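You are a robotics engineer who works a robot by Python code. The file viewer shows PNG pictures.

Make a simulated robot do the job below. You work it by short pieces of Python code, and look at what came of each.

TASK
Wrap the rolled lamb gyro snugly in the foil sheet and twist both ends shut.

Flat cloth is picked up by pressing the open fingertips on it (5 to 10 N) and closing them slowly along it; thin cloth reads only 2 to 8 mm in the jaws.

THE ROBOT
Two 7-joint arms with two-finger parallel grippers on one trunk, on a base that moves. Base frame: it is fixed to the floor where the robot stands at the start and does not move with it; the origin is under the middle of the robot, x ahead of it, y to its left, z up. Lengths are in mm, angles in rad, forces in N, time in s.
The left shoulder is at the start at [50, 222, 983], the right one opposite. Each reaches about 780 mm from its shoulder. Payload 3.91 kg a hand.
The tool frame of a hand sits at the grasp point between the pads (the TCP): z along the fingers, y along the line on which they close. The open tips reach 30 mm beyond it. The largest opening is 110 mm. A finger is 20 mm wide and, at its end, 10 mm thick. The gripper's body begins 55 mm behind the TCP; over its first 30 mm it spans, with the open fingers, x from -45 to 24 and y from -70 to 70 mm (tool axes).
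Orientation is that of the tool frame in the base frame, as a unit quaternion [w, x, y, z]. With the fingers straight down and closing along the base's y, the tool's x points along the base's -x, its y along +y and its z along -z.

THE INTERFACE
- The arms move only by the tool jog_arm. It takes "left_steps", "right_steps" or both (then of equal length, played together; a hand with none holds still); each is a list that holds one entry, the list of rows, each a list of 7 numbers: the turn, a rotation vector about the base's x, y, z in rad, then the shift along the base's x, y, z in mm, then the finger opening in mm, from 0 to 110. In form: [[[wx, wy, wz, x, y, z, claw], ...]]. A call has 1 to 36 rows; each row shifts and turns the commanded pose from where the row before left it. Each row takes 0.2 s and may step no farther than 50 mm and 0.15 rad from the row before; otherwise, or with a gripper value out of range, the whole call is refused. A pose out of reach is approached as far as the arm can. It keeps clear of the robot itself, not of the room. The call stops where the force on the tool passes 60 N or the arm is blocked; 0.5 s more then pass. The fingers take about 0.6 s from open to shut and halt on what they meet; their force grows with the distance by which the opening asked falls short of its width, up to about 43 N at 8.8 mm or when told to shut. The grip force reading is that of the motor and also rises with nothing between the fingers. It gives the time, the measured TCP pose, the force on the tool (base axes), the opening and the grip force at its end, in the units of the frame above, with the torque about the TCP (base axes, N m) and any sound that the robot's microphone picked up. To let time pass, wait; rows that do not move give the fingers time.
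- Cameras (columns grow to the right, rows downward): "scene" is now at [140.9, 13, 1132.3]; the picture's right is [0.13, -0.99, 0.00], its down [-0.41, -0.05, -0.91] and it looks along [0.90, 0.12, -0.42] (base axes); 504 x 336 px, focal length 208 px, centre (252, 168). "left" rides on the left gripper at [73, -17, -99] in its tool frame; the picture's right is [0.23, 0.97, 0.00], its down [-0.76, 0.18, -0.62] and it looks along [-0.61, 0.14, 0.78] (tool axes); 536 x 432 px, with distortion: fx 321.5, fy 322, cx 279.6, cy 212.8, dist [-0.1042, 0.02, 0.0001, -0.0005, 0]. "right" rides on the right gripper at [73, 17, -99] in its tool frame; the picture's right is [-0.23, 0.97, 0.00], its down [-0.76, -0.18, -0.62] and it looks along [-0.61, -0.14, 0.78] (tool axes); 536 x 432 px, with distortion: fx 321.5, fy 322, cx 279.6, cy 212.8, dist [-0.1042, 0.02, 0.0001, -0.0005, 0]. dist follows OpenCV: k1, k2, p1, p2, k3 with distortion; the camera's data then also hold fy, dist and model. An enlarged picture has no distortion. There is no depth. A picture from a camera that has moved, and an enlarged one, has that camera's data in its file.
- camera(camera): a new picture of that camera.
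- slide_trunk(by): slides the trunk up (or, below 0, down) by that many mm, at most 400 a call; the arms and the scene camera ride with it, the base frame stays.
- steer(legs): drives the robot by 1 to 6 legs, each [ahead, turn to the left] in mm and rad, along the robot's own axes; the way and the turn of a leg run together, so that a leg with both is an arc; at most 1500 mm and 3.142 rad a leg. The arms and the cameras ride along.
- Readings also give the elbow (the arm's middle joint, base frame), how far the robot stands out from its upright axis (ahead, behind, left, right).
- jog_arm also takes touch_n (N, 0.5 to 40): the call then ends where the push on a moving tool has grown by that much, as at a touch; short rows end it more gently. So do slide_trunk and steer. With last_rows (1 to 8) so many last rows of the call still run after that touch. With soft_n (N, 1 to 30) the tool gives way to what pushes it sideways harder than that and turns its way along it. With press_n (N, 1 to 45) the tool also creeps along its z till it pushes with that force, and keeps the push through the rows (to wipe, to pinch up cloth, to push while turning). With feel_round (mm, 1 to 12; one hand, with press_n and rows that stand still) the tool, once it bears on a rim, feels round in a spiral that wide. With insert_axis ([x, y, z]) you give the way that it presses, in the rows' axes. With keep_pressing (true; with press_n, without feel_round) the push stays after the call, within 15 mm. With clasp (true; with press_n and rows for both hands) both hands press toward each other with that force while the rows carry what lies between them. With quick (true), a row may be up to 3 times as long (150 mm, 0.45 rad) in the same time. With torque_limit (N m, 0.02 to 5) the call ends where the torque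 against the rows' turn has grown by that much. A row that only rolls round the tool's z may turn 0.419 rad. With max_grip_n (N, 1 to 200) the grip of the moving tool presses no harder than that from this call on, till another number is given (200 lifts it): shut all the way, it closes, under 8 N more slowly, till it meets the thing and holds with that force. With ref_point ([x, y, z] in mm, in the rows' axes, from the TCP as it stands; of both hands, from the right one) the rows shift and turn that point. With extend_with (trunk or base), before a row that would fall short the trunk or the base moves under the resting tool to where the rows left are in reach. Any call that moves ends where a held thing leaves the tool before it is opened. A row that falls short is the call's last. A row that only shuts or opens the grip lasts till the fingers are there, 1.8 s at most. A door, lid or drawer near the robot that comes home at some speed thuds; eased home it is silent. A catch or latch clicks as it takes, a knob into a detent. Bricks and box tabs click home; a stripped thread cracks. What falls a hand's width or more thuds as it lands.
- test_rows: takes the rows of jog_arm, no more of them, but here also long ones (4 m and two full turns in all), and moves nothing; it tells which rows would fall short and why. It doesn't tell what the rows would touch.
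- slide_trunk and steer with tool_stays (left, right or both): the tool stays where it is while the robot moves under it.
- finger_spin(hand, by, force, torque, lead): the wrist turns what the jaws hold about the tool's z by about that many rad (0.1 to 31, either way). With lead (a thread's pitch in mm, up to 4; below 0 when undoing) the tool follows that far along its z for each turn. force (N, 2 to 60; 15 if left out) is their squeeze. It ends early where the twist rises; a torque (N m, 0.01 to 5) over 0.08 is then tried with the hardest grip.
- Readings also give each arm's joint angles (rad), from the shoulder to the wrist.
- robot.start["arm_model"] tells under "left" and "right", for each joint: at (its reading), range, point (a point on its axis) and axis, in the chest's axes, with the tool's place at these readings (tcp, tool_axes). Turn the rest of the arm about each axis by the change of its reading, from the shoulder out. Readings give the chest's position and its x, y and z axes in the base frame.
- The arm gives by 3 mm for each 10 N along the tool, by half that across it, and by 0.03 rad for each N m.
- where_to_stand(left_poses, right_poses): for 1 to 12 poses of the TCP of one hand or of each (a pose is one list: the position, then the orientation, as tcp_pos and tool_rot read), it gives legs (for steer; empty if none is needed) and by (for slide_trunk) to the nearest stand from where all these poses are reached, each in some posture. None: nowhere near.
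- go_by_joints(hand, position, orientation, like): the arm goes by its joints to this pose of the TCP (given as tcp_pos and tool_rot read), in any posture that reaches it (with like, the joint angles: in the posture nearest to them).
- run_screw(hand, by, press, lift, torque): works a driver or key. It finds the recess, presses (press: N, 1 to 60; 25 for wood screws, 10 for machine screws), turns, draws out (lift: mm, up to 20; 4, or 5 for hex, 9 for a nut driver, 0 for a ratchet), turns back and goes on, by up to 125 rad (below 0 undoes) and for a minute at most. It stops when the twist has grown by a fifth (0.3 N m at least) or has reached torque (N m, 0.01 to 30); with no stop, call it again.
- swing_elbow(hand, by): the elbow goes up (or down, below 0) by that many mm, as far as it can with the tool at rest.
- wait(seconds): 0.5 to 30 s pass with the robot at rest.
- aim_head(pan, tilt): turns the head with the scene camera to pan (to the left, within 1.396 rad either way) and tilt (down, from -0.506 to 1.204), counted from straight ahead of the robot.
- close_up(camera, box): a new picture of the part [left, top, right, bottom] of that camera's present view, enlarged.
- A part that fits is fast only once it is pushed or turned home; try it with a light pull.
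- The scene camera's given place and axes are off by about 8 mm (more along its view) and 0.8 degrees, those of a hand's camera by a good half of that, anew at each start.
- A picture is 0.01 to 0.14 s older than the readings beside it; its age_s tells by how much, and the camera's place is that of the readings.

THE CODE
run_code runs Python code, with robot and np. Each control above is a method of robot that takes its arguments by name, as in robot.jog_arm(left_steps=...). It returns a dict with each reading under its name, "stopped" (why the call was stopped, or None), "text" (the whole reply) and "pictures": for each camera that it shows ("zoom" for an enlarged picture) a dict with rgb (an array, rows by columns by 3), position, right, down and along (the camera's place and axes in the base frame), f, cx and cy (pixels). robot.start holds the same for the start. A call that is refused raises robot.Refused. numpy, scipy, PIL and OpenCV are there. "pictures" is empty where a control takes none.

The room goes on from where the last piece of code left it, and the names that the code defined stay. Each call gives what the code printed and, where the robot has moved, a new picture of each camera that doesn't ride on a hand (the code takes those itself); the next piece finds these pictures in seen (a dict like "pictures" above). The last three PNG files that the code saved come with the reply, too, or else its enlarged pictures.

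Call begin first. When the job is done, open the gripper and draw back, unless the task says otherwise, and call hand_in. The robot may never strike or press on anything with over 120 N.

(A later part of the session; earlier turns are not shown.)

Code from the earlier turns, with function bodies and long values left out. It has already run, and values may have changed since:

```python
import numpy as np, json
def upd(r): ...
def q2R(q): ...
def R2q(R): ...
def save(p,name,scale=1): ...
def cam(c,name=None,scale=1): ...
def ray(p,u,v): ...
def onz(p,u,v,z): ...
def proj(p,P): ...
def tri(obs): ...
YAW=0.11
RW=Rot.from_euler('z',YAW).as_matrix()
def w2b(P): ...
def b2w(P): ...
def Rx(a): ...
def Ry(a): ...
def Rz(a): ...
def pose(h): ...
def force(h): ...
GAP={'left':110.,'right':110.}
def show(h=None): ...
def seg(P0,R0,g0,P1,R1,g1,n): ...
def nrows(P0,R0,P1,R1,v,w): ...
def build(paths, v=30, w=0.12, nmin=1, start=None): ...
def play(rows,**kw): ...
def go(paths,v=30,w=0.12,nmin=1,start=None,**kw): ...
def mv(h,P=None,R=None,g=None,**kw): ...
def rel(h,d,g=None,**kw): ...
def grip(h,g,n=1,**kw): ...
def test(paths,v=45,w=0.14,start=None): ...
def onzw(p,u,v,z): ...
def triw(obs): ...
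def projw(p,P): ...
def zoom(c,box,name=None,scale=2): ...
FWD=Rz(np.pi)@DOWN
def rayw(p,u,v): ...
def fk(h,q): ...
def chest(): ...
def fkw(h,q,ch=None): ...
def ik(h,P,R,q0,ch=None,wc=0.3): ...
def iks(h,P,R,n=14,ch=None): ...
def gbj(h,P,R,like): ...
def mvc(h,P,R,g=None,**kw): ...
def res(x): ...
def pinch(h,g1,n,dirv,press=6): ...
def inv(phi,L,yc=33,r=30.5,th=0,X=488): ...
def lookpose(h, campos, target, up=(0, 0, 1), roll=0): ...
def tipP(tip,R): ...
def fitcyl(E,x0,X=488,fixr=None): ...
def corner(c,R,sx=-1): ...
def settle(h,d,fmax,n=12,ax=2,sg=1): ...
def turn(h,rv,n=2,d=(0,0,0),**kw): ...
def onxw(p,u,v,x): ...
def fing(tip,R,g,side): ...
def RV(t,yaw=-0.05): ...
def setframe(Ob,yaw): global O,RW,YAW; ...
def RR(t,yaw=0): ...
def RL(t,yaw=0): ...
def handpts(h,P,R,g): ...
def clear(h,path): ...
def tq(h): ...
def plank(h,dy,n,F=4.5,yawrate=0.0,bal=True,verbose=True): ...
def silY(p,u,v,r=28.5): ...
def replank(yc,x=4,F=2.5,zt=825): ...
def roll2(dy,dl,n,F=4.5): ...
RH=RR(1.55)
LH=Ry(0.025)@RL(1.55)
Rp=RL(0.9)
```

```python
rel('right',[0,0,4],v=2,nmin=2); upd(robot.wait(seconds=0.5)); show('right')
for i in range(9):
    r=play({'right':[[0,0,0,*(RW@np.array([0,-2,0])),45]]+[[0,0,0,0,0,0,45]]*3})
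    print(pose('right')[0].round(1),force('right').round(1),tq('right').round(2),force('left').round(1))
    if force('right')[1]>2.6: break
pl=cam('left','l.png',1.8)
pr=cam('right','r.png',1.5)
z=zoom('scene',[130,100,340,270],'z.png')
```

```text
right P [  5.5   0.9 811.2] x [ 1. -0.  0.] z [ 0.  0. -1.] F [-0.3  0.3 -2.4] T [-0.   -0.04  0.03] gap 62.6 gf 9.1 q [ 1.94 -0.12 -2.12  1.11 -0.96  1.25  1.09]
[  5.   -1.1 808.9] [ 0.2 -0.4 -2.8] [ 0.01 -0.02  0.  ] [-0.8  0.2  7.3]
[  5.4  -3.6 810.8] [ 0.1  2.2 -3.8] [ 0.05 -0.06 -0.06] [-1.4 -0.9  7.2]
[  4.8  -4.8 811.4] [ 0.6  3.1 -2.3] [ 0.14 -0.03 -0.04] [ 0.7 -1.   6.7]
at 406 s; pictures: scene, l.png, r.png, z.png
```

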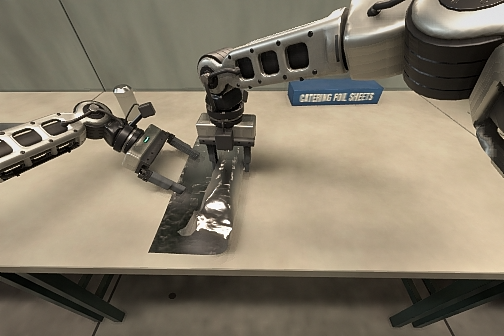

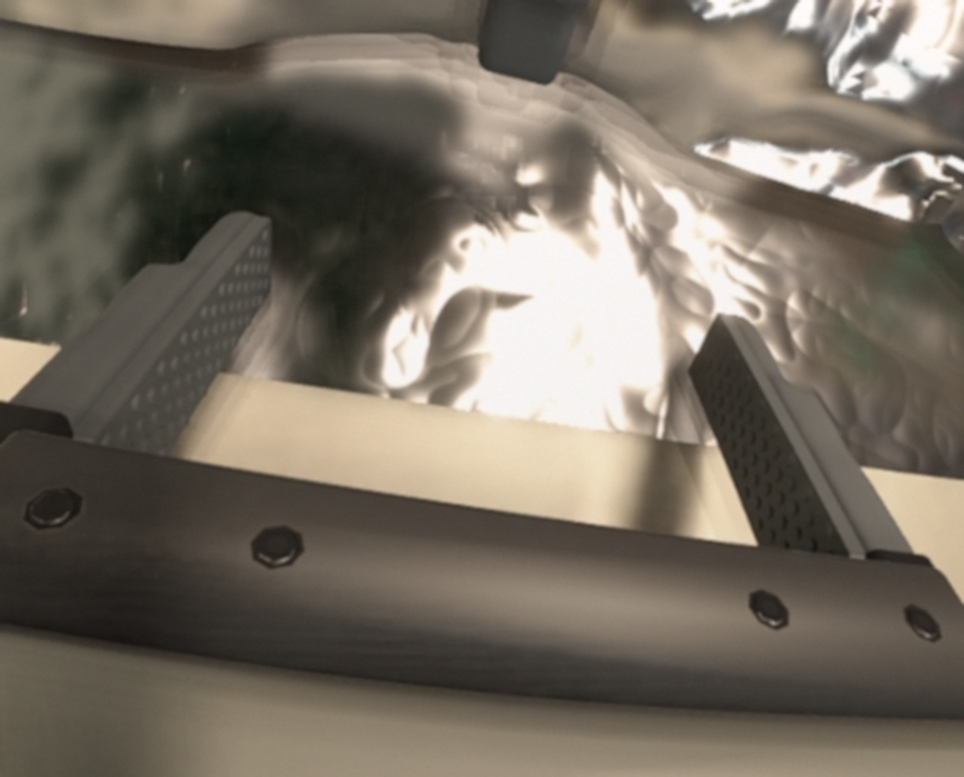

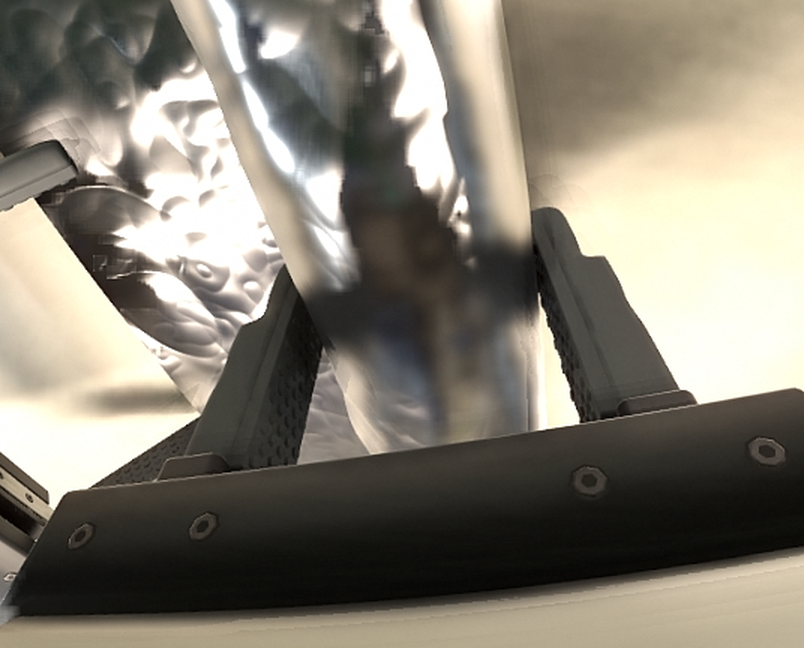

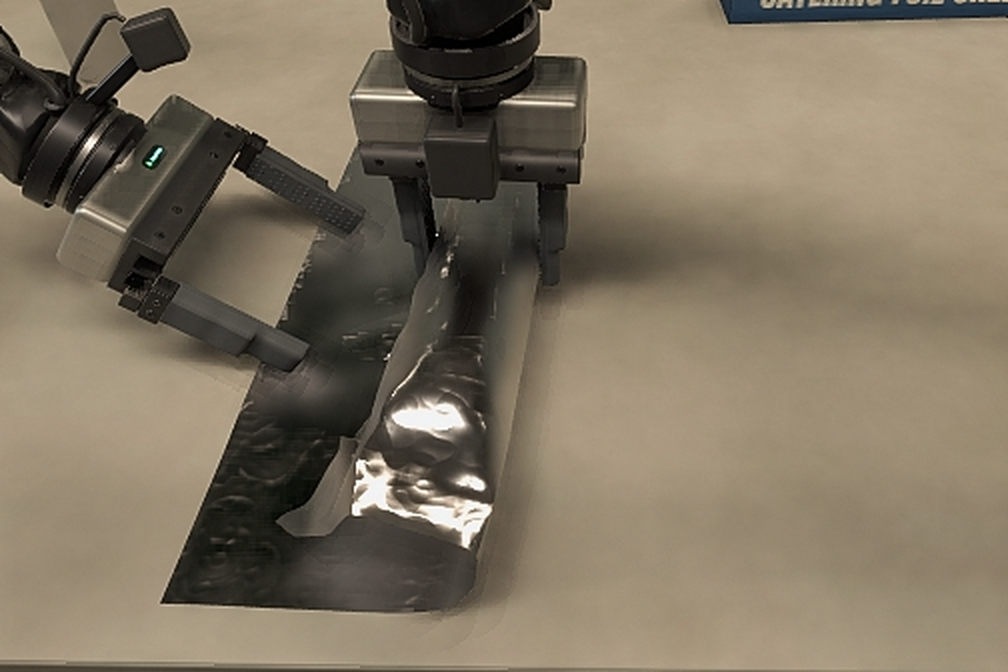

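```python
def rollpose(C0,R0,a,r=30.5,dz=0,off=17):
    R=Rx(-a)@R0; C=np.array(C0,float)+[0,r*a,dz]; return C-off*R[:,2],R
P,R=pose('right'); C0=P+17*R[:,2]; print(C0)
pth=[(*rollpose(C0,FWD,a,dz=dz),45) for a,dz in [(0.1,0),(0.2,-0.5),(0.3,-1.5),(0.37,-2.5)]]
print(clear('right',[(p,r,62.6) for p,r,g in pth])); test({'right':pth})
go({'right':pth},v=3,w=0.04); upd(robot.wait(seconds=0.5)); show()
pl=cam('left','l.png',1.8)
z=zoom('scene',[130,100,340,270],'z.png')
```

```text
[  4.95  -4.72 794.4 ]
[17.3, 13.0, 8.3, 4.8]
every row is in reach
left P [ -1.  116.8 787. ] x [-0.   -0.61  0.79] z [ 0.   -0.79 -0.61] F [ 0.6 -1.9  7.1] T [-0.14  0.26  0.08] gap 109.8 gf 0.2 q [ 1.28  0.92 -1.38  1.44 -0.86  1.18 -1.34]
right P [  5.3  11.4 805.8] x [ 1. -0. -0.] z [-0.   -0.36 -0.93] F [-0.8  1.8 -2.7] T [ 0.11  0.01 -0.04] gap 62.6 gf 9.0 q [ 1.72 -0.41 -1.94  0.61 -1.32  1.76  1.03]
at 412 s; pictures: scene, l.png, z.png
```

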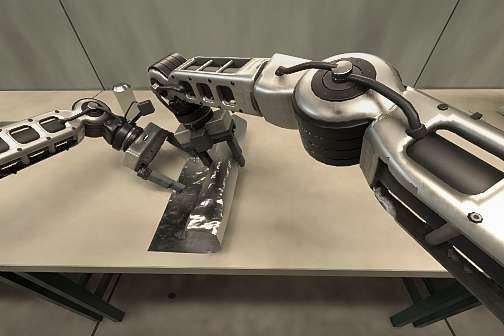

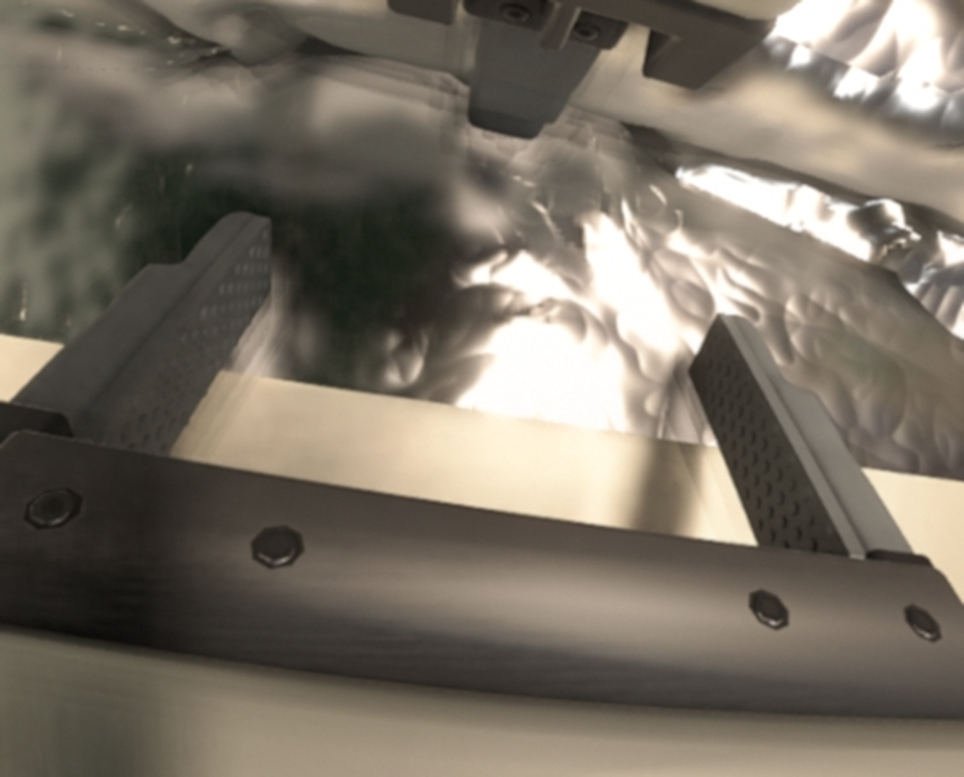

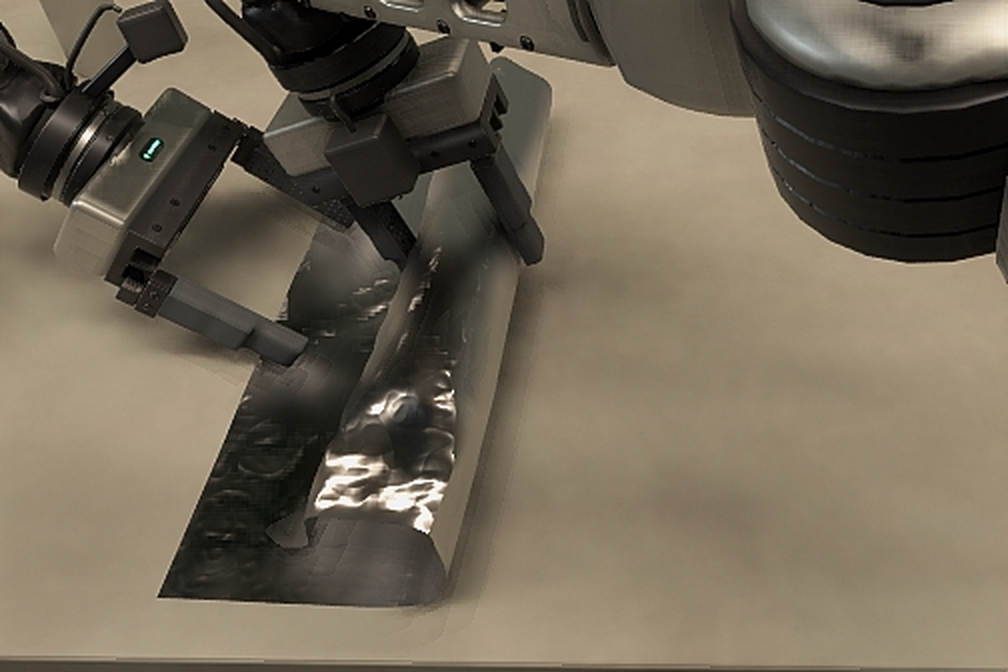

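```python
settle('right',[0,0,-1.0],-0.3,n=4)
rel('left',[0,10,15],v=5)
go({'left':[([0,200,835],RL(1.45),110)]},v=15); show()
pl=cam('left','l.png',1.8)
```

```text
[  4.7  12.7 805.7] [-0.7 -0.2 -1.8] [0.03 0.01 0.  ]
[  4.6  12.5 805.3] [0.3 0.5 1.4] [-0.01  0.01 -0.06]
left P [ -0.6 199.1 833.7] x [ 0.   -0.12  0.99] z [ 0.   -0.99 -0.12] F [-0.3 -0.2  0.1] T [-0.02 -0.03 -0.02] gap 109.9 gf 0.2 q [ 1.08  0.95 -1.15  1.08 -0.37  1.53 -1.68]
right P [  5.1  11.7 804.8] x [ 1. -0. -0.] z [-0.   -0.36 -0.93] F [ 0.3  0.2 -0.1] T [ 0.01 -0.01 -0.01] gap 62.8 gf 8.3 q [ 1.72 -0.41 -1.95  0.61 -1.32  1.76  1.03]
at 420 s; pictures: scene, l.png
```

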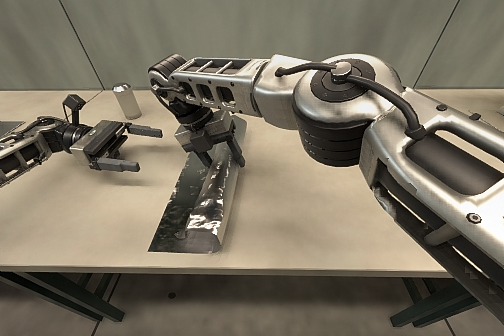

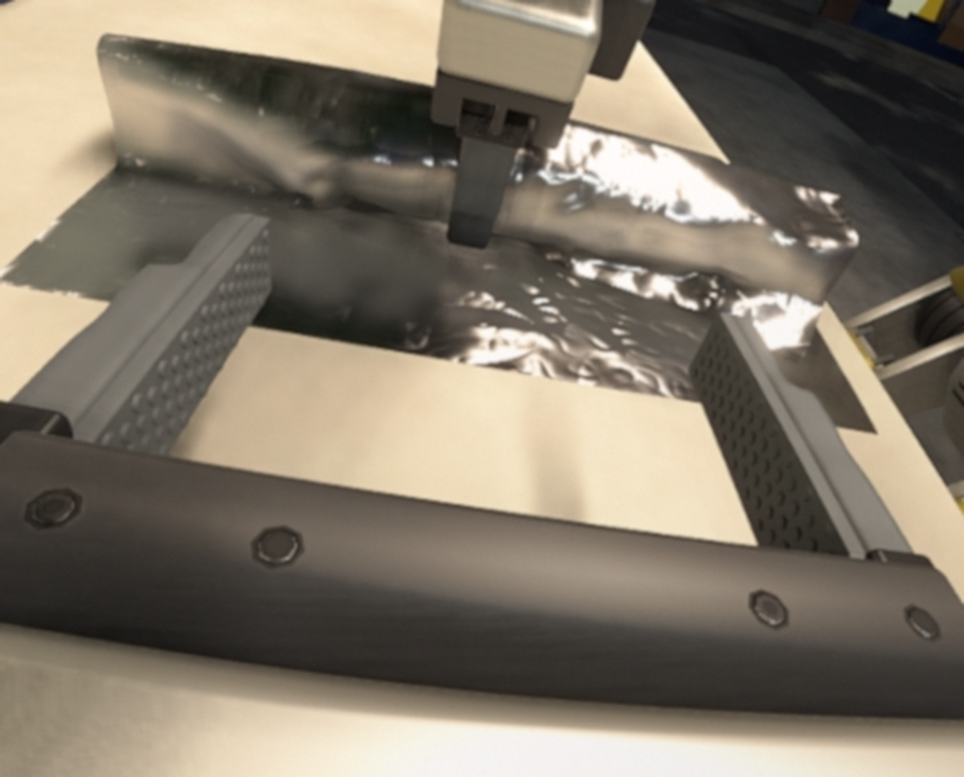

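```python
go({'left':[(corner([0,125,795],Rp),Rp,110),(corner([0,106,768],Rp),Rp,110)]},v=12)
settle('left',[0,0,-1.8],5,n=9)
P,R=pose('right'); C=P+17*R[:,2]; print('centre',C)
pth=[]
for s,a,g in [(2,0.35,64.5),(5,0.32,68),(8,0.28,73),(11,0.24,78),(14,0.2,82)]:
    Rr=Rx(-a)@FWD; nrm=np.array([0,-np.cos(a),np.sin(a)])
    Cc=C+[0,s,0]; off=17+s+(0.37-a)*31
    pth.append((Cc+nrm*31.3-nrm*g/2-min(off,27)*Rr[:,2],Rr,g))
print(clear('right',pth)); test({'right':pth})
GAP['right']=60
go({'right':pth},v=2,w=0.03); show()
pl=cam('left','l.png',1.5)
pr=cam('right','r.png',1.5)
z=zoom('scene',[130,100,340,270],'z.png')
```

```text
[ -0.2 122.7 793.7] [ 0.2 -0.6  0.1] [-0.01  0.03 -0.03]
[  0.3 124.5 792.1] [0.2 0.2 0.1] [-0.01  0.02  0.02]
[ -2.2 124.8 789.5] [ 0.5 -0.3  0.8] [ 0.01 -0.01  0.01]
[  0.1 123.8 788.5] [-0.2 -0.7  0.1] [0.01 0.03 0.02]
[  0.7 124.5 786.5] [0.3 0.1 2.8] [-0.05 -0.06  0.  ]
[  0.7 124.6 786.4] [-0.9  0.5  6.2] [-0.06  0.04 -0.03]
centre [  4.95   5.58 788.85]
[4.3, 8.0, 11.7, 12.5, 13.9]
every row is in reach
left P [  0.7 124.6 786.4] x [ 0.   -0.62  0.79] z [-0.   -0.79 -0.62] F [-0.8 -0.3  6.2] T [-0.1   0.   -0.04] gap 109.9 gf 0.1 q [ 1.26  0.92 -1.36  1.42 -0.87  1.2  -1.35]
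right P [  3.5  34.4 814.9] x [ 1.    0.   -0.01] z [-0.01 -0.21 -0.98] F [ 0.2 -0.   0. ] T [-0.02  0.03  0.  ] gap 82.1 gf 0.0 q [ 1.72 -0.36 -1.83  0.66 -1.33  1.68  1.06]
at 431 s; pictures: scene, l.png, r.png, z.png
```

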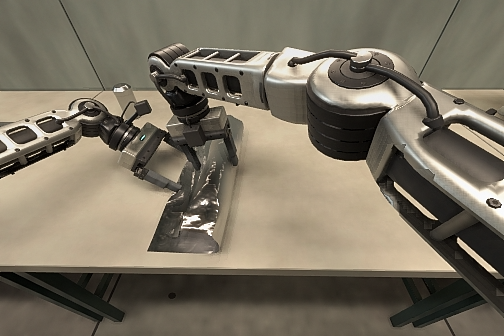

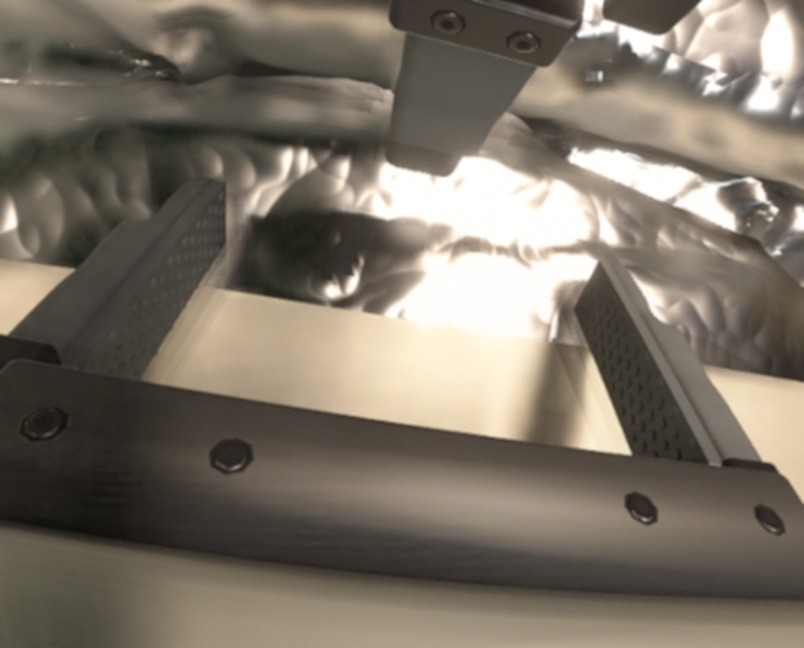

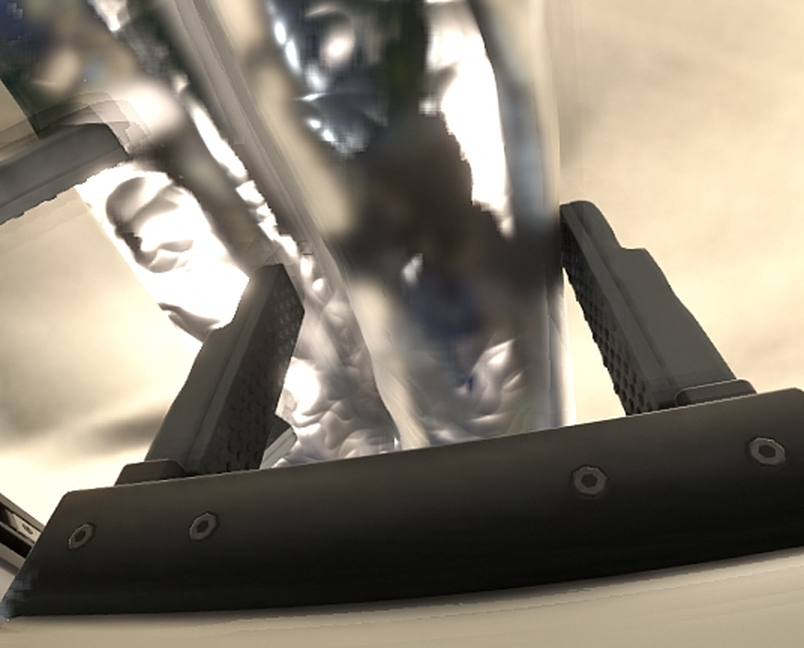

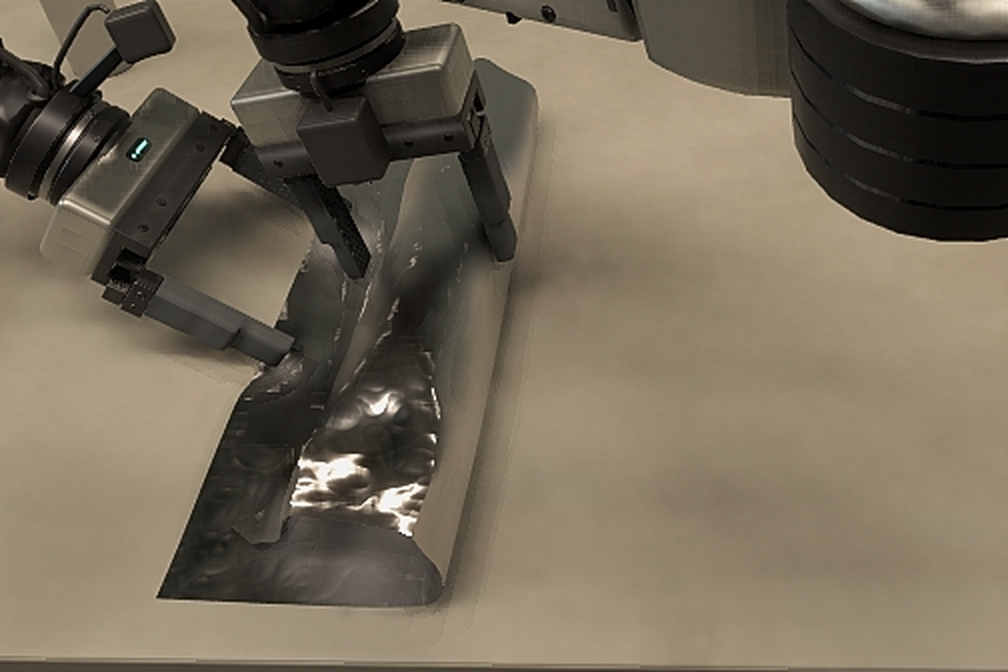

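```python
def around(C,a,off=21): 
    R=Rx(a)@FWD; return np.array(C,float)-off*R[:,2],R
C=[5,19.5,790.5]
go({'right':[(*around(C,-0.18,24),80),(*around(C,0.1,24),76),(*around(C,0.38,23),71)]},v=3,w=0.05)
mvc('right',*around(C,0.38,21),71); show('right')
pr=cam('right','r0.png',1.5)
grip('right',45,n=3,max_grip_n=14); grip('right',45,n=4); show('right')
rel('right',[0,0,3.5],nmin=2)
for i in range(12):
    r=play({'right':[[0,0,0,*(RW@np.array([0,-2,0])),45]]+[[0,0,0,0,0,0,45]]*3})
    print(pose('right')[0].round(1),force('right').round(1),tq('right').round(2),force('left').round(1))
    if force('right')[1]>2.4: break
pl=cam('left','l.png',1.5)
z=zoom('scene',[130,100,340,270],'z.png')
```

```text
right P [  4.5  11.7 810.1] x [ 1. -0.  0.] z [ 0.    0.37 -0.93] F [-0.6  0.1 -0.2] T [0.   0.03 0.01] gap 70.8 gf 0.1 q [ 1.64  0.18 -1.66  1.33 -1.34  1.16  1.18]
right P [  4.1  11.7 810.1] x [ 1. -0.  0.] z [ 0.    0.37 -0.93] F [0.9 0.6 0. ] T [0.02 0.01 0.  ] gap 62.6 gf 12.5 q [ 1.64  0.18 -1.66  1.33 -1.35  1.16  1.18]
[  4.9   9.1 811.7] [-0.1 -0.6 -3.5] [-0.02 -0.05  0.01] [-1.8  0.5  6.6]
[  4.5   6.7 812.1] [ 0.2  0.1 -2.2] [-0.02 -0.03  0.  ] [-0.3  0.4  6. ]
[  4.7   5.5 813.7] [ 0.2 -0.4 -2.4] [-0.03 -0.03  0.  ] [-0.5 -0.2  5.6]
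[  3.9   3.3 812.4] [-1.   0.6 -3.2] [-0.05 -0.02 -0.04] [-0.1 -0.2  5.1]
[  4.2   0.7 812.7] [-0.3 -0.4 -3. ] [-0.02 -0.05  0.02] [-0.8  0.2  5.2]
[  5.3  -1.3 811.7] [ 0.1 -0.2 -2.2] [-0.05 -0.05  0.01] [-1.7  0.1  6.3]
[  4.8  -2.2 814.3] [ 0.2 -0.2 -2.3] [-0.   -0.07  0.01] [-1.  -0.6  5.9]
[  4.7  -4.3 814.2] [ 0.2  3.  -3.6] [ 0.1  -0.03  0.01] [ 0.7 -2.5  5.7]
at 447 s; pictures: scene, r0.png, l.png, z.png
```

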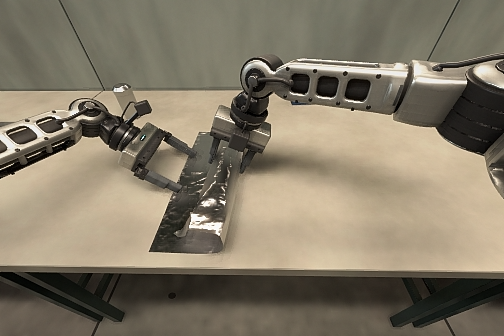

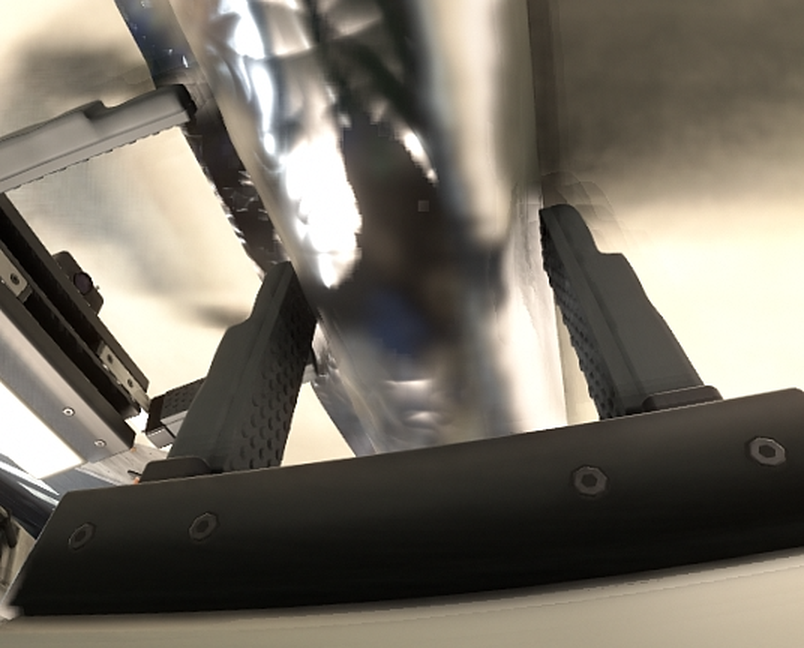

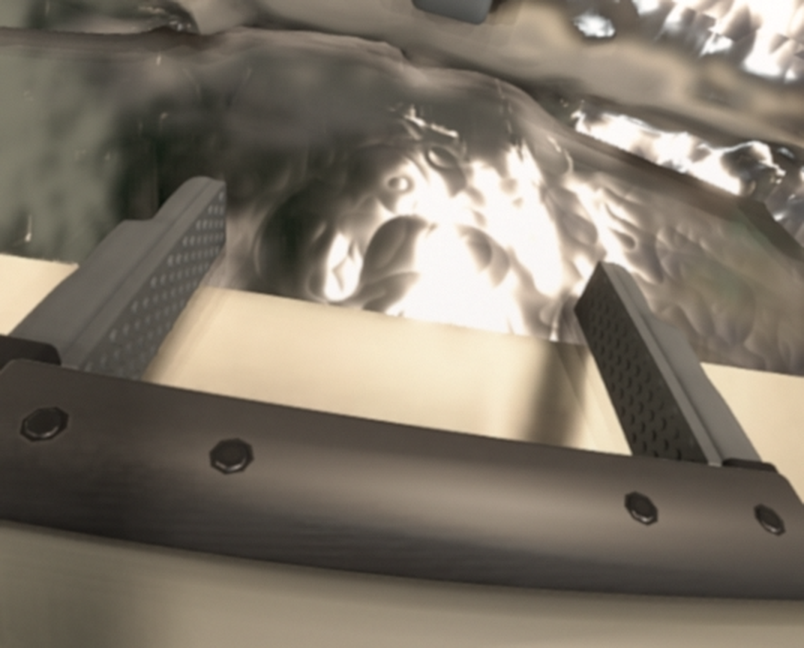

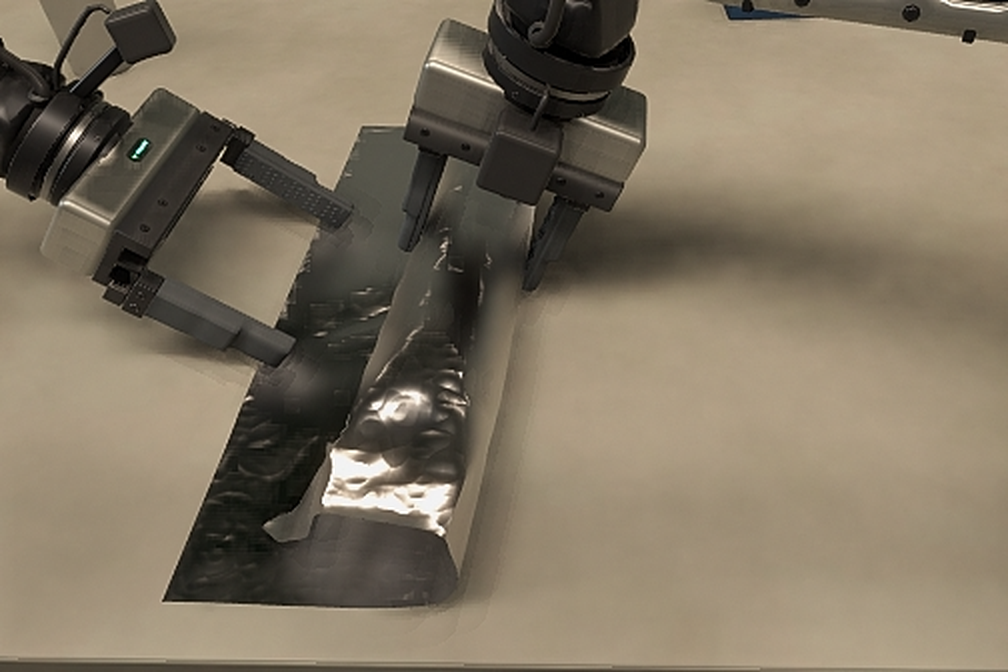

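```python
def wind(a0,a1,shift,off=21,r=30.3,n=6,tl=None,dzend=-2.5):
    P,R=pose('right'); C=P+off*R[:,2]
    Pl,Rl=pose('left'); cl=Pl+30*Rl[:,2]-10*Rl[:,0]; t0=np.arctan2(-Rl[1,2],-Rl[2,2])
    pr_,pl_=[],[]
    for i in range(1,n+1):
        u=i/n; a=a0+(a1-a0)*u
        pr_.append((*around(C+[0,r*(a0-a)+shift*u,dzend*max(0,(u-0.5)*2)],a,off),45))
        Rn=Rx(-((tl-t0)*u if tl else 0))@Rl
        pl_.append((corner(cl+[0,shift*u,0],Rn),Rn,110))
    print(clear('right',[(p,r_,62.6) for p,r_,g in pr_]),clear('left',pl_))
    return {'right':pr_,'left':pl_}
pth=wind(0.38,-0.33,-24,tl=1.08)
r=test(pth)
if 'every row' in r['text']:
    go(pth,v=4,w=0.04); upd(robot.wait(seconds=0.5)); show()
    pl=cam('left','l.png',1.5)
    z=zoom('scene',[130,100,340,270],'z.png')
```

```text
[15.3, 19.9, 24.7, 21.1, 15.6, 10.3] [0.2, 0.2, 0.2, 0.2, 0.2, 0.2]
every row is in reach
left P [  0.2 103.6 783.9] x [ 0.   -0.47  0.88] z [ 0.   -0.88 -0.47] F [ 0.5 -0.1  6.2] T [-0.11  0.09  0.04] gap 109.9 gf 0.1 q [ 1.16  0.9  -1.29  1.4  -0.74  1.17 -1.46]
right P [  6.5   9.3 812.6] x [ 1. -0. -0.] z [-0.   -0.33 -0.94] F [-0.6  0.  -3. ] T [0.09 0.03 0.  ] gap 62.7 gf 13.1 q [ 1.73 -0.35 -1.88  0.69 -1.36  1.75  1.06]
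at 451 s; pictures: scene, l.png, z.png
```

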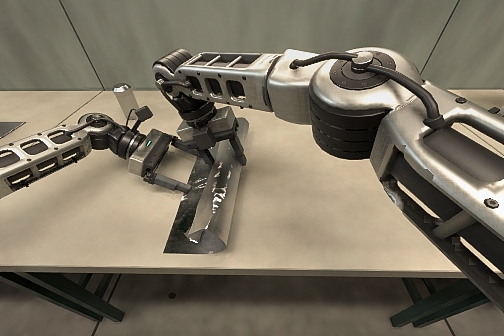

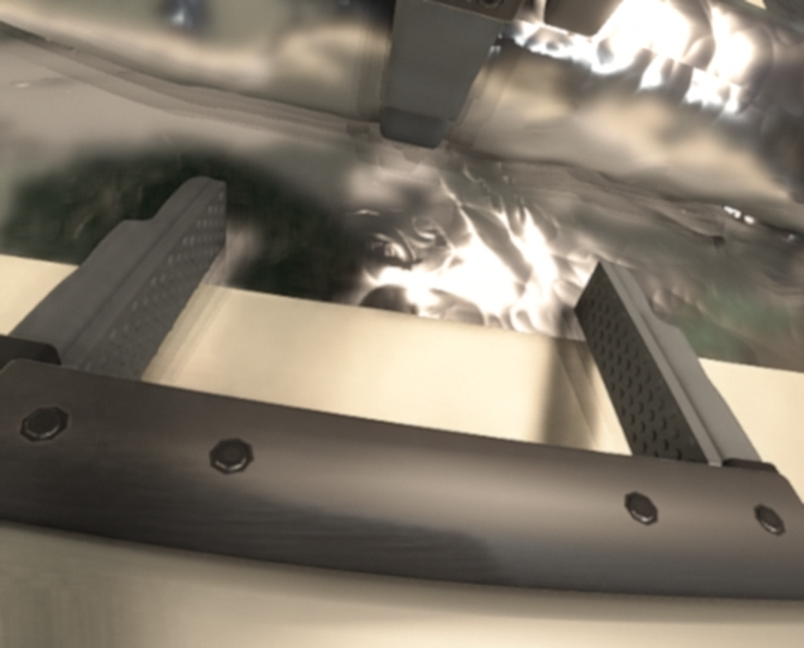

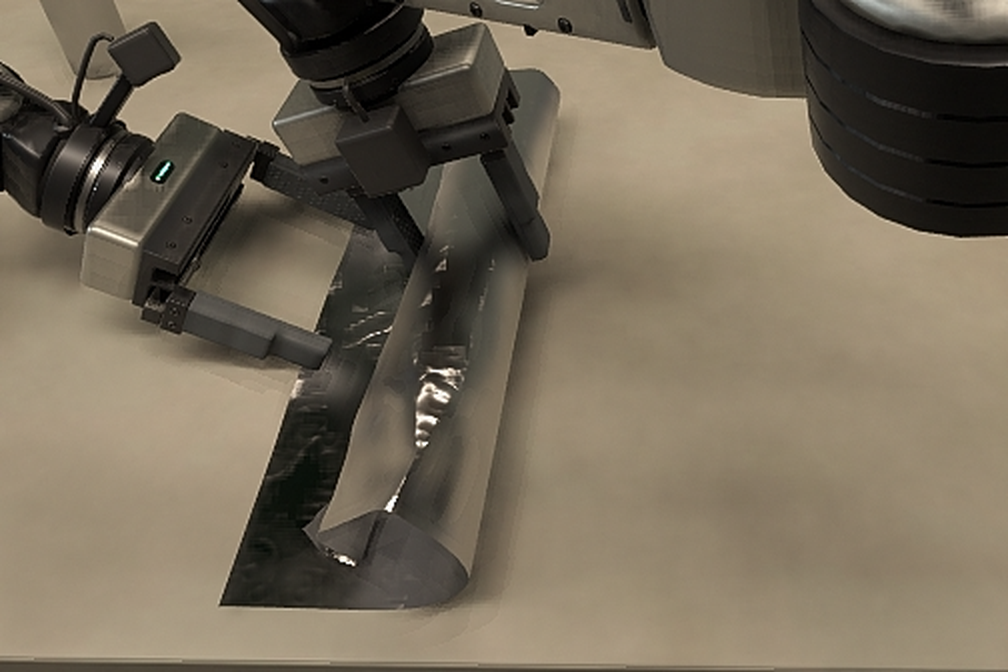

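```python
def tension(n=12,F=2.4,step=2):
    for i in range(n):
        r=play({'right':[[0,0,0,*(RW@np.array([0,-step,0])),GAP['right']]]+[[0,0,0,0,0,0,GAP['right']]]*3})
        print('  t',pose('right')[0].round(1),force('right').round(1),force('left').round(1))
        if force('right')[1]>F: break
def regrip(a0,a1,off=21):
    P,R=pose('right'); C=P+off*R[:,2]; C[2]=791; print('centre',C)
    GAP['right']=62; grip('right',71,n=3); 
    go({'right':[(*around(C,a0+0.1,23),73),(*around(C,0.5*(a0+a1),24),74),(*around(C,a1,23),71)]},v=3,w=0.06)
    mvc('right',*around(C,a1,21),71)
    grip('right',45,n=3,max_grip_n=14); grip('right',45,n=4); show('right')
tension(5,2.0,1.5)
settle('right',[0,0,-1.2],-0.3,n=6)
regrip(-0.33,0.38)
rel('right',[0,0,3.5],nmin=2)
tension()
pth=wind(0.38,-0.15,-12,n=5)
r=test(pth)
if 'every row' in r['text']:
    go(pth,v=4,w=0.04); upd(robot.wait(seconds=0.5)); show()
    pl=cam('left','l.png',1.5)
    z=zoom('scene',[130,100,340,270],'z.png')
```

```text
t [  7.    6.6 812.9] [-0.2  2.4 -2.2] [ 1.  -0.4  5.1]
[  6.9   5.8 810.8] [-0.1  2.5 -2.3] [ 0.17  0.03 -0.08]
[  4.7   6.4 810.7] [-0.2  1.9 -0.5] [ 0.08 -0.04 -0.03]
[  4.6   6.2 810.7] [0.1 2.1 2.3] [ 0.12 -0.02 -0.08]
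centre [  4.64  -0.6  791.  ]
right P [  6.1  -8.1 810.5] x [ 1.   -0.   -0.01] z [-0.01  0.37 -0.93] F [-0.9  0.5  0.1] T [-0.02  0.01  0.01] gap 62.4 gf 11.5 q [ 1.64  0.24 -1.64  1.37 -1.34  1.18  1.17]
  t [  5.6  -9.7 816.8] [ 0.6 -0.1 -3.3] [ 0.6 -1.5  5.7]
  t [  5.8 -10.1 814.4] [-0.9  2.  -2.3] [-0.2 -1.4  6.3]
  t [  5.9 -11.6 813.9] [-0.9  4.2 -2.5] [ 1.9 -2.7  6. ]
[14.6, 18.7, 22.4, 22.1, 16.9] [0.3, 0.3, 0.3, 0.3, 0.3]
every row is in reach
left P [ -1.6  91.  784.2] x [-0.   -0.47  0.88] z [ 0.   -0.88 -0.47] F [-0.3 -3.4  7. ] T [-0.25  0.02 -0.01] gap 109.6 gf 0.1 q [ 1.16  0.88 -1.29  1.42 -0.75  1.14 -1.44]
right P [  5.8   3.3 815.1] x [ 1.    0.01 -0.  ] z [-0.   -0.14 -0.99] F [ 0.2  4.6 -1.8] T [ 0.27  0.03 -0.01] gap 62.3 gf 11.5 q [ 1.75 -0.16 -1.8   0.96 -1.34  1.6   1.14]
at 470 s; pictures: scene, l.png, z.png
```

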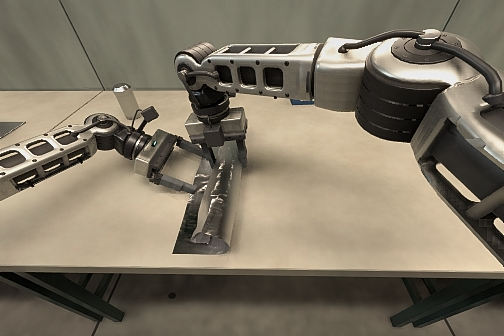

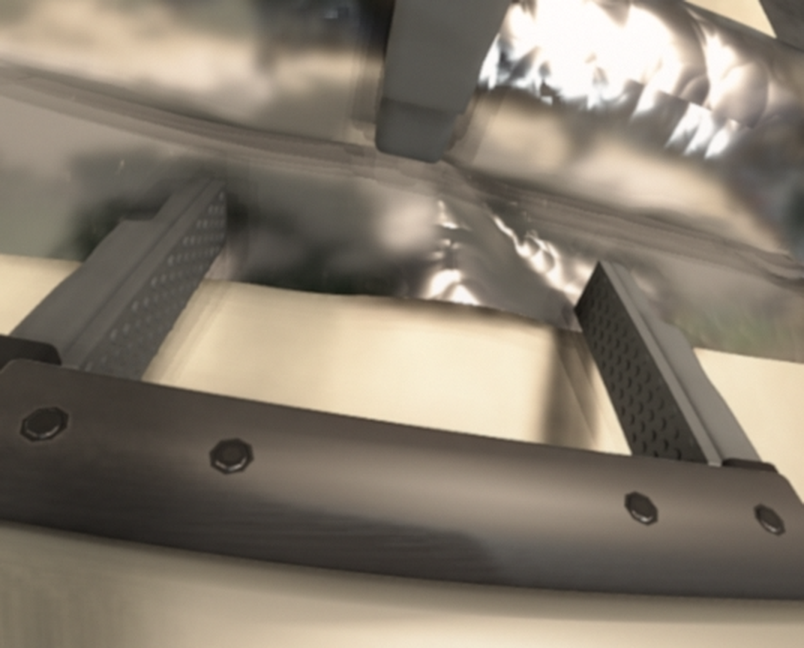

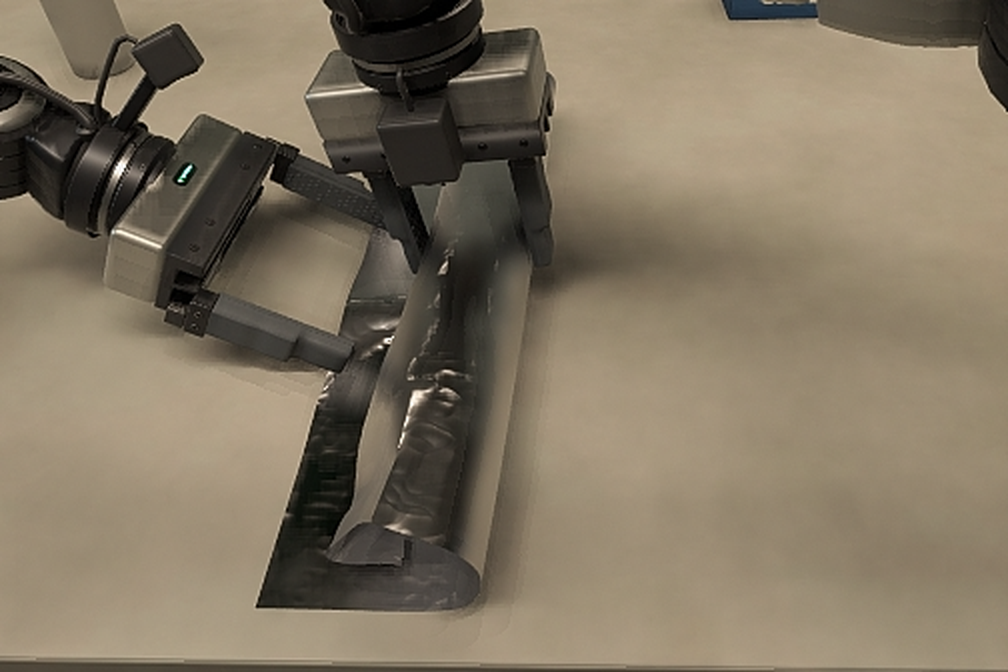

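```python
rel('right',[0,1.5,0])
settle('right',[0,0,-1.2],-0.3,n=6)
rel('left',[0,10,15],v=5)
go({'left':[([0,200,835],RL(1.45),110)]},v=15)
def stroke(a0,a1,dy=0,n=5):
    P,R=pose('right'); C=P+21*R[:,2]
    pth=[(*around(C+[0,dy*i/n,0.7],a0+(a1-a0)*i/n),45) for i in range(1,n+1)]
    go({'right':pth},v=4,w=0.05); upd(robot.wait(seconds=0.5)); show('right')
    if force('right')[2]<-1.2: settle('right',[0,0,-1.0],-0.8,n=4)
regrip(-0.15,0.38); stroke(0.38,-0.33)
z=zoom('scene',[130,100,340,270],'z0.png')
regrip(-0.33,0.38); stroke(0.38,-0.33)
pl=cam('left','l.png',1.8)
z=zoom('scene',[130,100,340,270],'z.png')
```

```text
[  6.8   5.3 815.3] [ 0.8  3.1 -0.3] [0.17 0.03 0.  ]
[  6.5   3.9 814.4] [1.  2.7 1.6] [ 0.2   0.03 -0.01]
centre [  5.52  -0.97 791.  ]
right P [  6.3  -7.6 811.1] x [ 1. -0.  0.] z [ 0.    0.37 -0.93] F [0.5 0.4 0.1] T [-0.03  0.01  0.  ] gap 61.8 gf 11.1 q [ 1.63  0.24 -1.64  1.38 -1.36  1.17  1.18]
right P [  7.2   6.4 812.4] x [ 1.  0. -0.] z [-0.   -0.32 -0.95] F [ 0.1  0.2 -2.1] T [ 0.    0.   -0.01] gap 62.2 gf 13.0 q [ 1.72 -0.34 -1.87  0.7  -1.37  1.75  1.06]
[  7.4   6.3 811.8] [-0.  -0.6 -0.8] [ 0.03 -0.02  0.01]
[  7.3   7.1 811.2] [0.1 0.6 2.4] [-0.02  0.   -0.02]
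centre [  7.27   0.36 791.  ]
right P [  7.1  -7.6 809.7] x [ 1.  0. -0.] z [-0.    0.37 -0.93] F [-0.1  0.6  0.1] T [-0.01  0.01  0.  ] gap 62.8 gf 11.5 q [ 1.65  0.24 -1.67  1.37 -1.32  1.16  1.16]
right P [  6.6   7.4 812.5] x [1. 0. 0.] z [ 0.   -0.32 -0.95] F [0.4 0.1 0.4] T [-0.01  0.02  0.03] gap 62.2 gf 12.3 q [ 1.73 -0.34 -1.89  0.71 -1.35  1.74  1.06]
at 501 s; pictures: scene, z0.png, l.png, z.png
```

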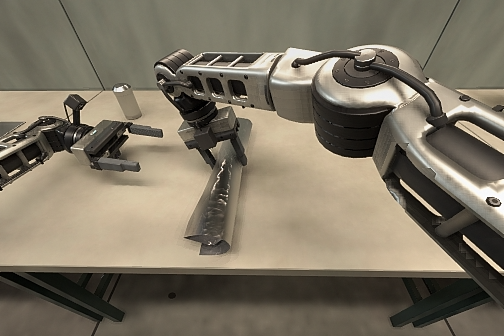

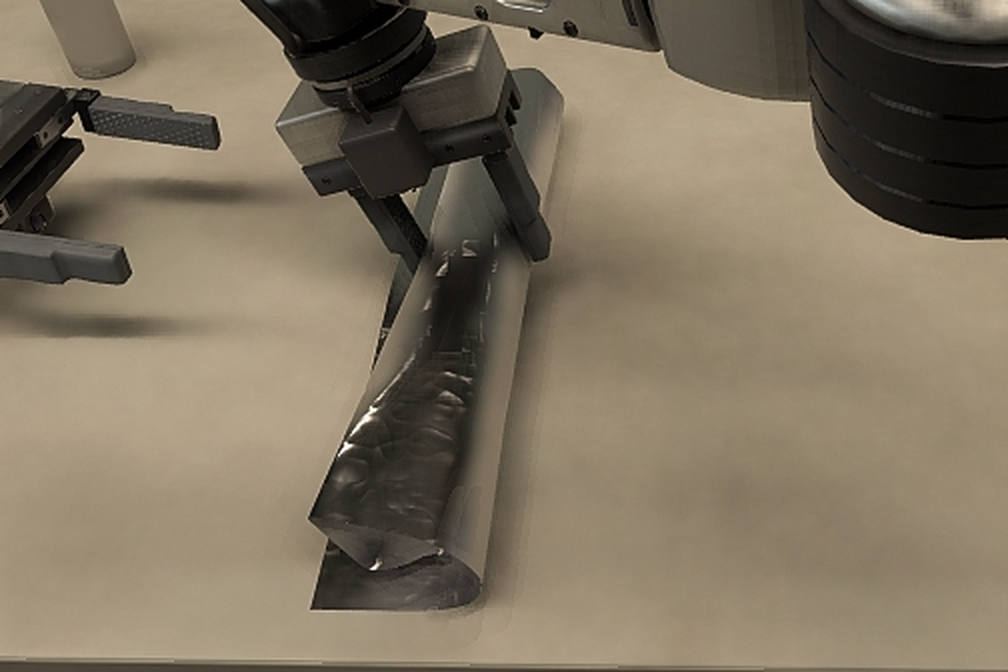

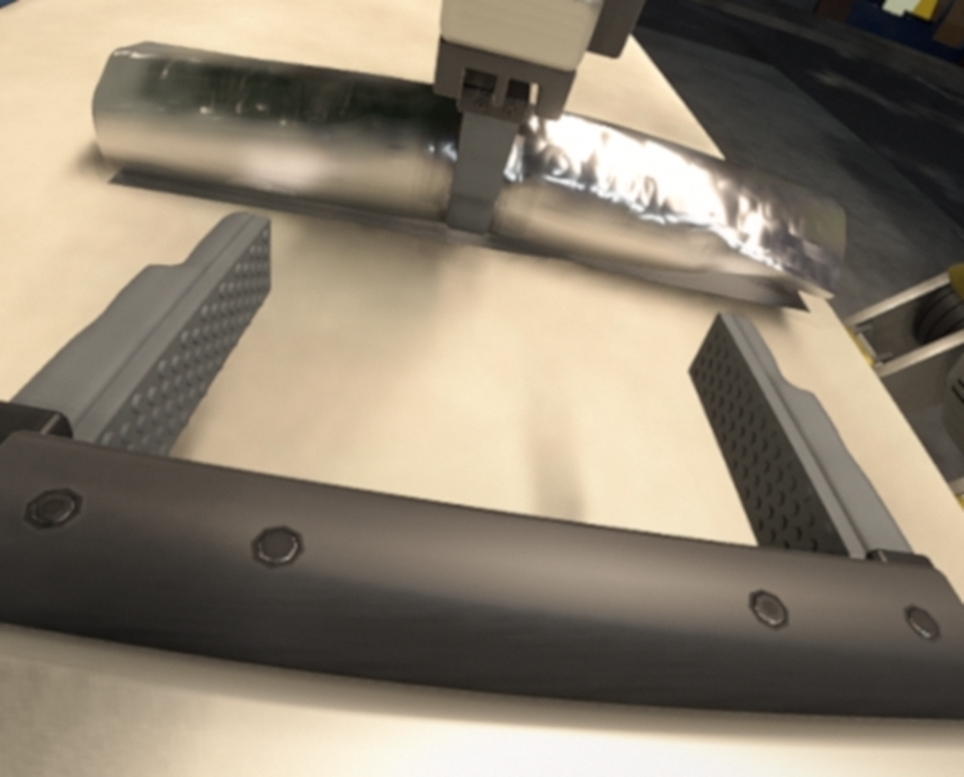

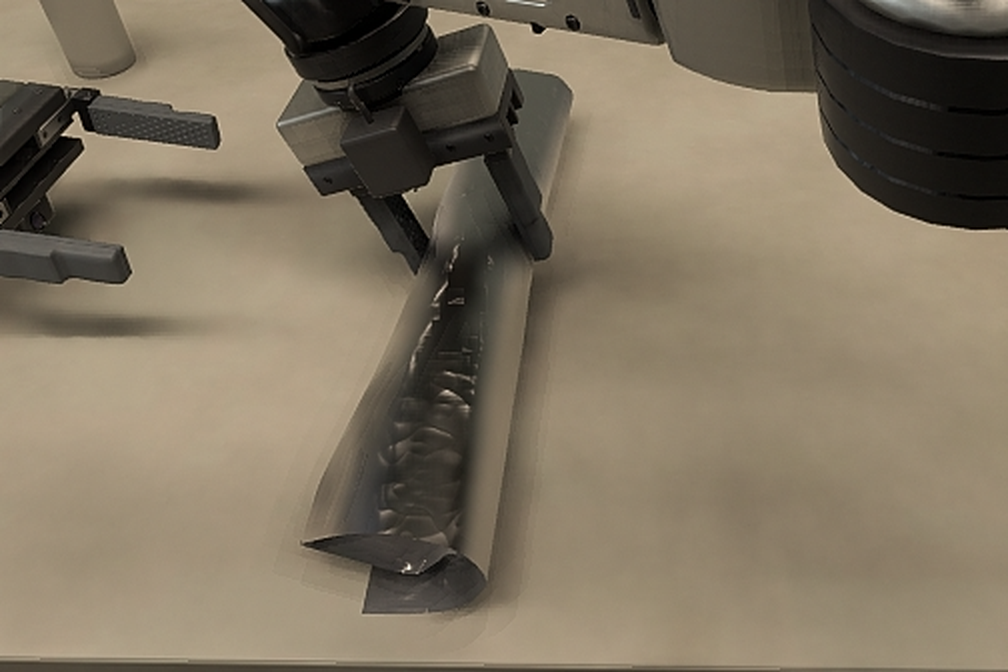

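```python
print([onzw(pl,u/1.8,v/1.8,761.5) for u,v in [(108,182),(300,213),(447,238),(620,278),(810,310)]])
if force('right')[2]<-1.2: settle('right',[0,0,-1.0],-0.8,n=4)
regrip(-0.33,0.38); stroke(0.38,-0.33)
pl=cam('left','l.png',1.8)
z=zoom('scene',[130,100,340,270],'z.png')
```

```text
[array([184.6 ,  40.65, 761.5 ]), array([ 91.31,  36.36, 761.5 ]), array([ 17.77,  32.24, 761.5 ]), array([-75.32,  35.  , 761.5 ]), array([-197.12,   22.58,  761.5 ])]
centre [  6.61   0.65 791.  ]
right P [  5.4  -8.2 811.7] x [ 1.    0.01 -0.01] z [-0.01  0.37 -0.93] F [-0.1  0.2  0.1] T [0.   0.   0.01] gap 62.7 gf 12.0 q [ 1.65  0.24 -1.66  1.38 -1.33  1.17  1.16]
right P [  6.5   5.5 810.7] x [ 1. -0.  0.] z [ 0.   -0.32 -0.95] F [-0.2 -0.6 -2.8] T [ 0.02 -0.02 -0.02] gap 62.5 gf 11.3 q [ 1.73 -0.33 -1.88  0.73 -1.35  1.74  1.08]
[  6.2   5.2 809.8] [-0.1  0.7 -1.5] [0.   0.03 0.03]
[  6.2   5.1 809.4] [-0.8 -0.3  1.6] [-0.05  0.02 -0.01]
at 516 s; pictures: scene, l.png, z.png
```

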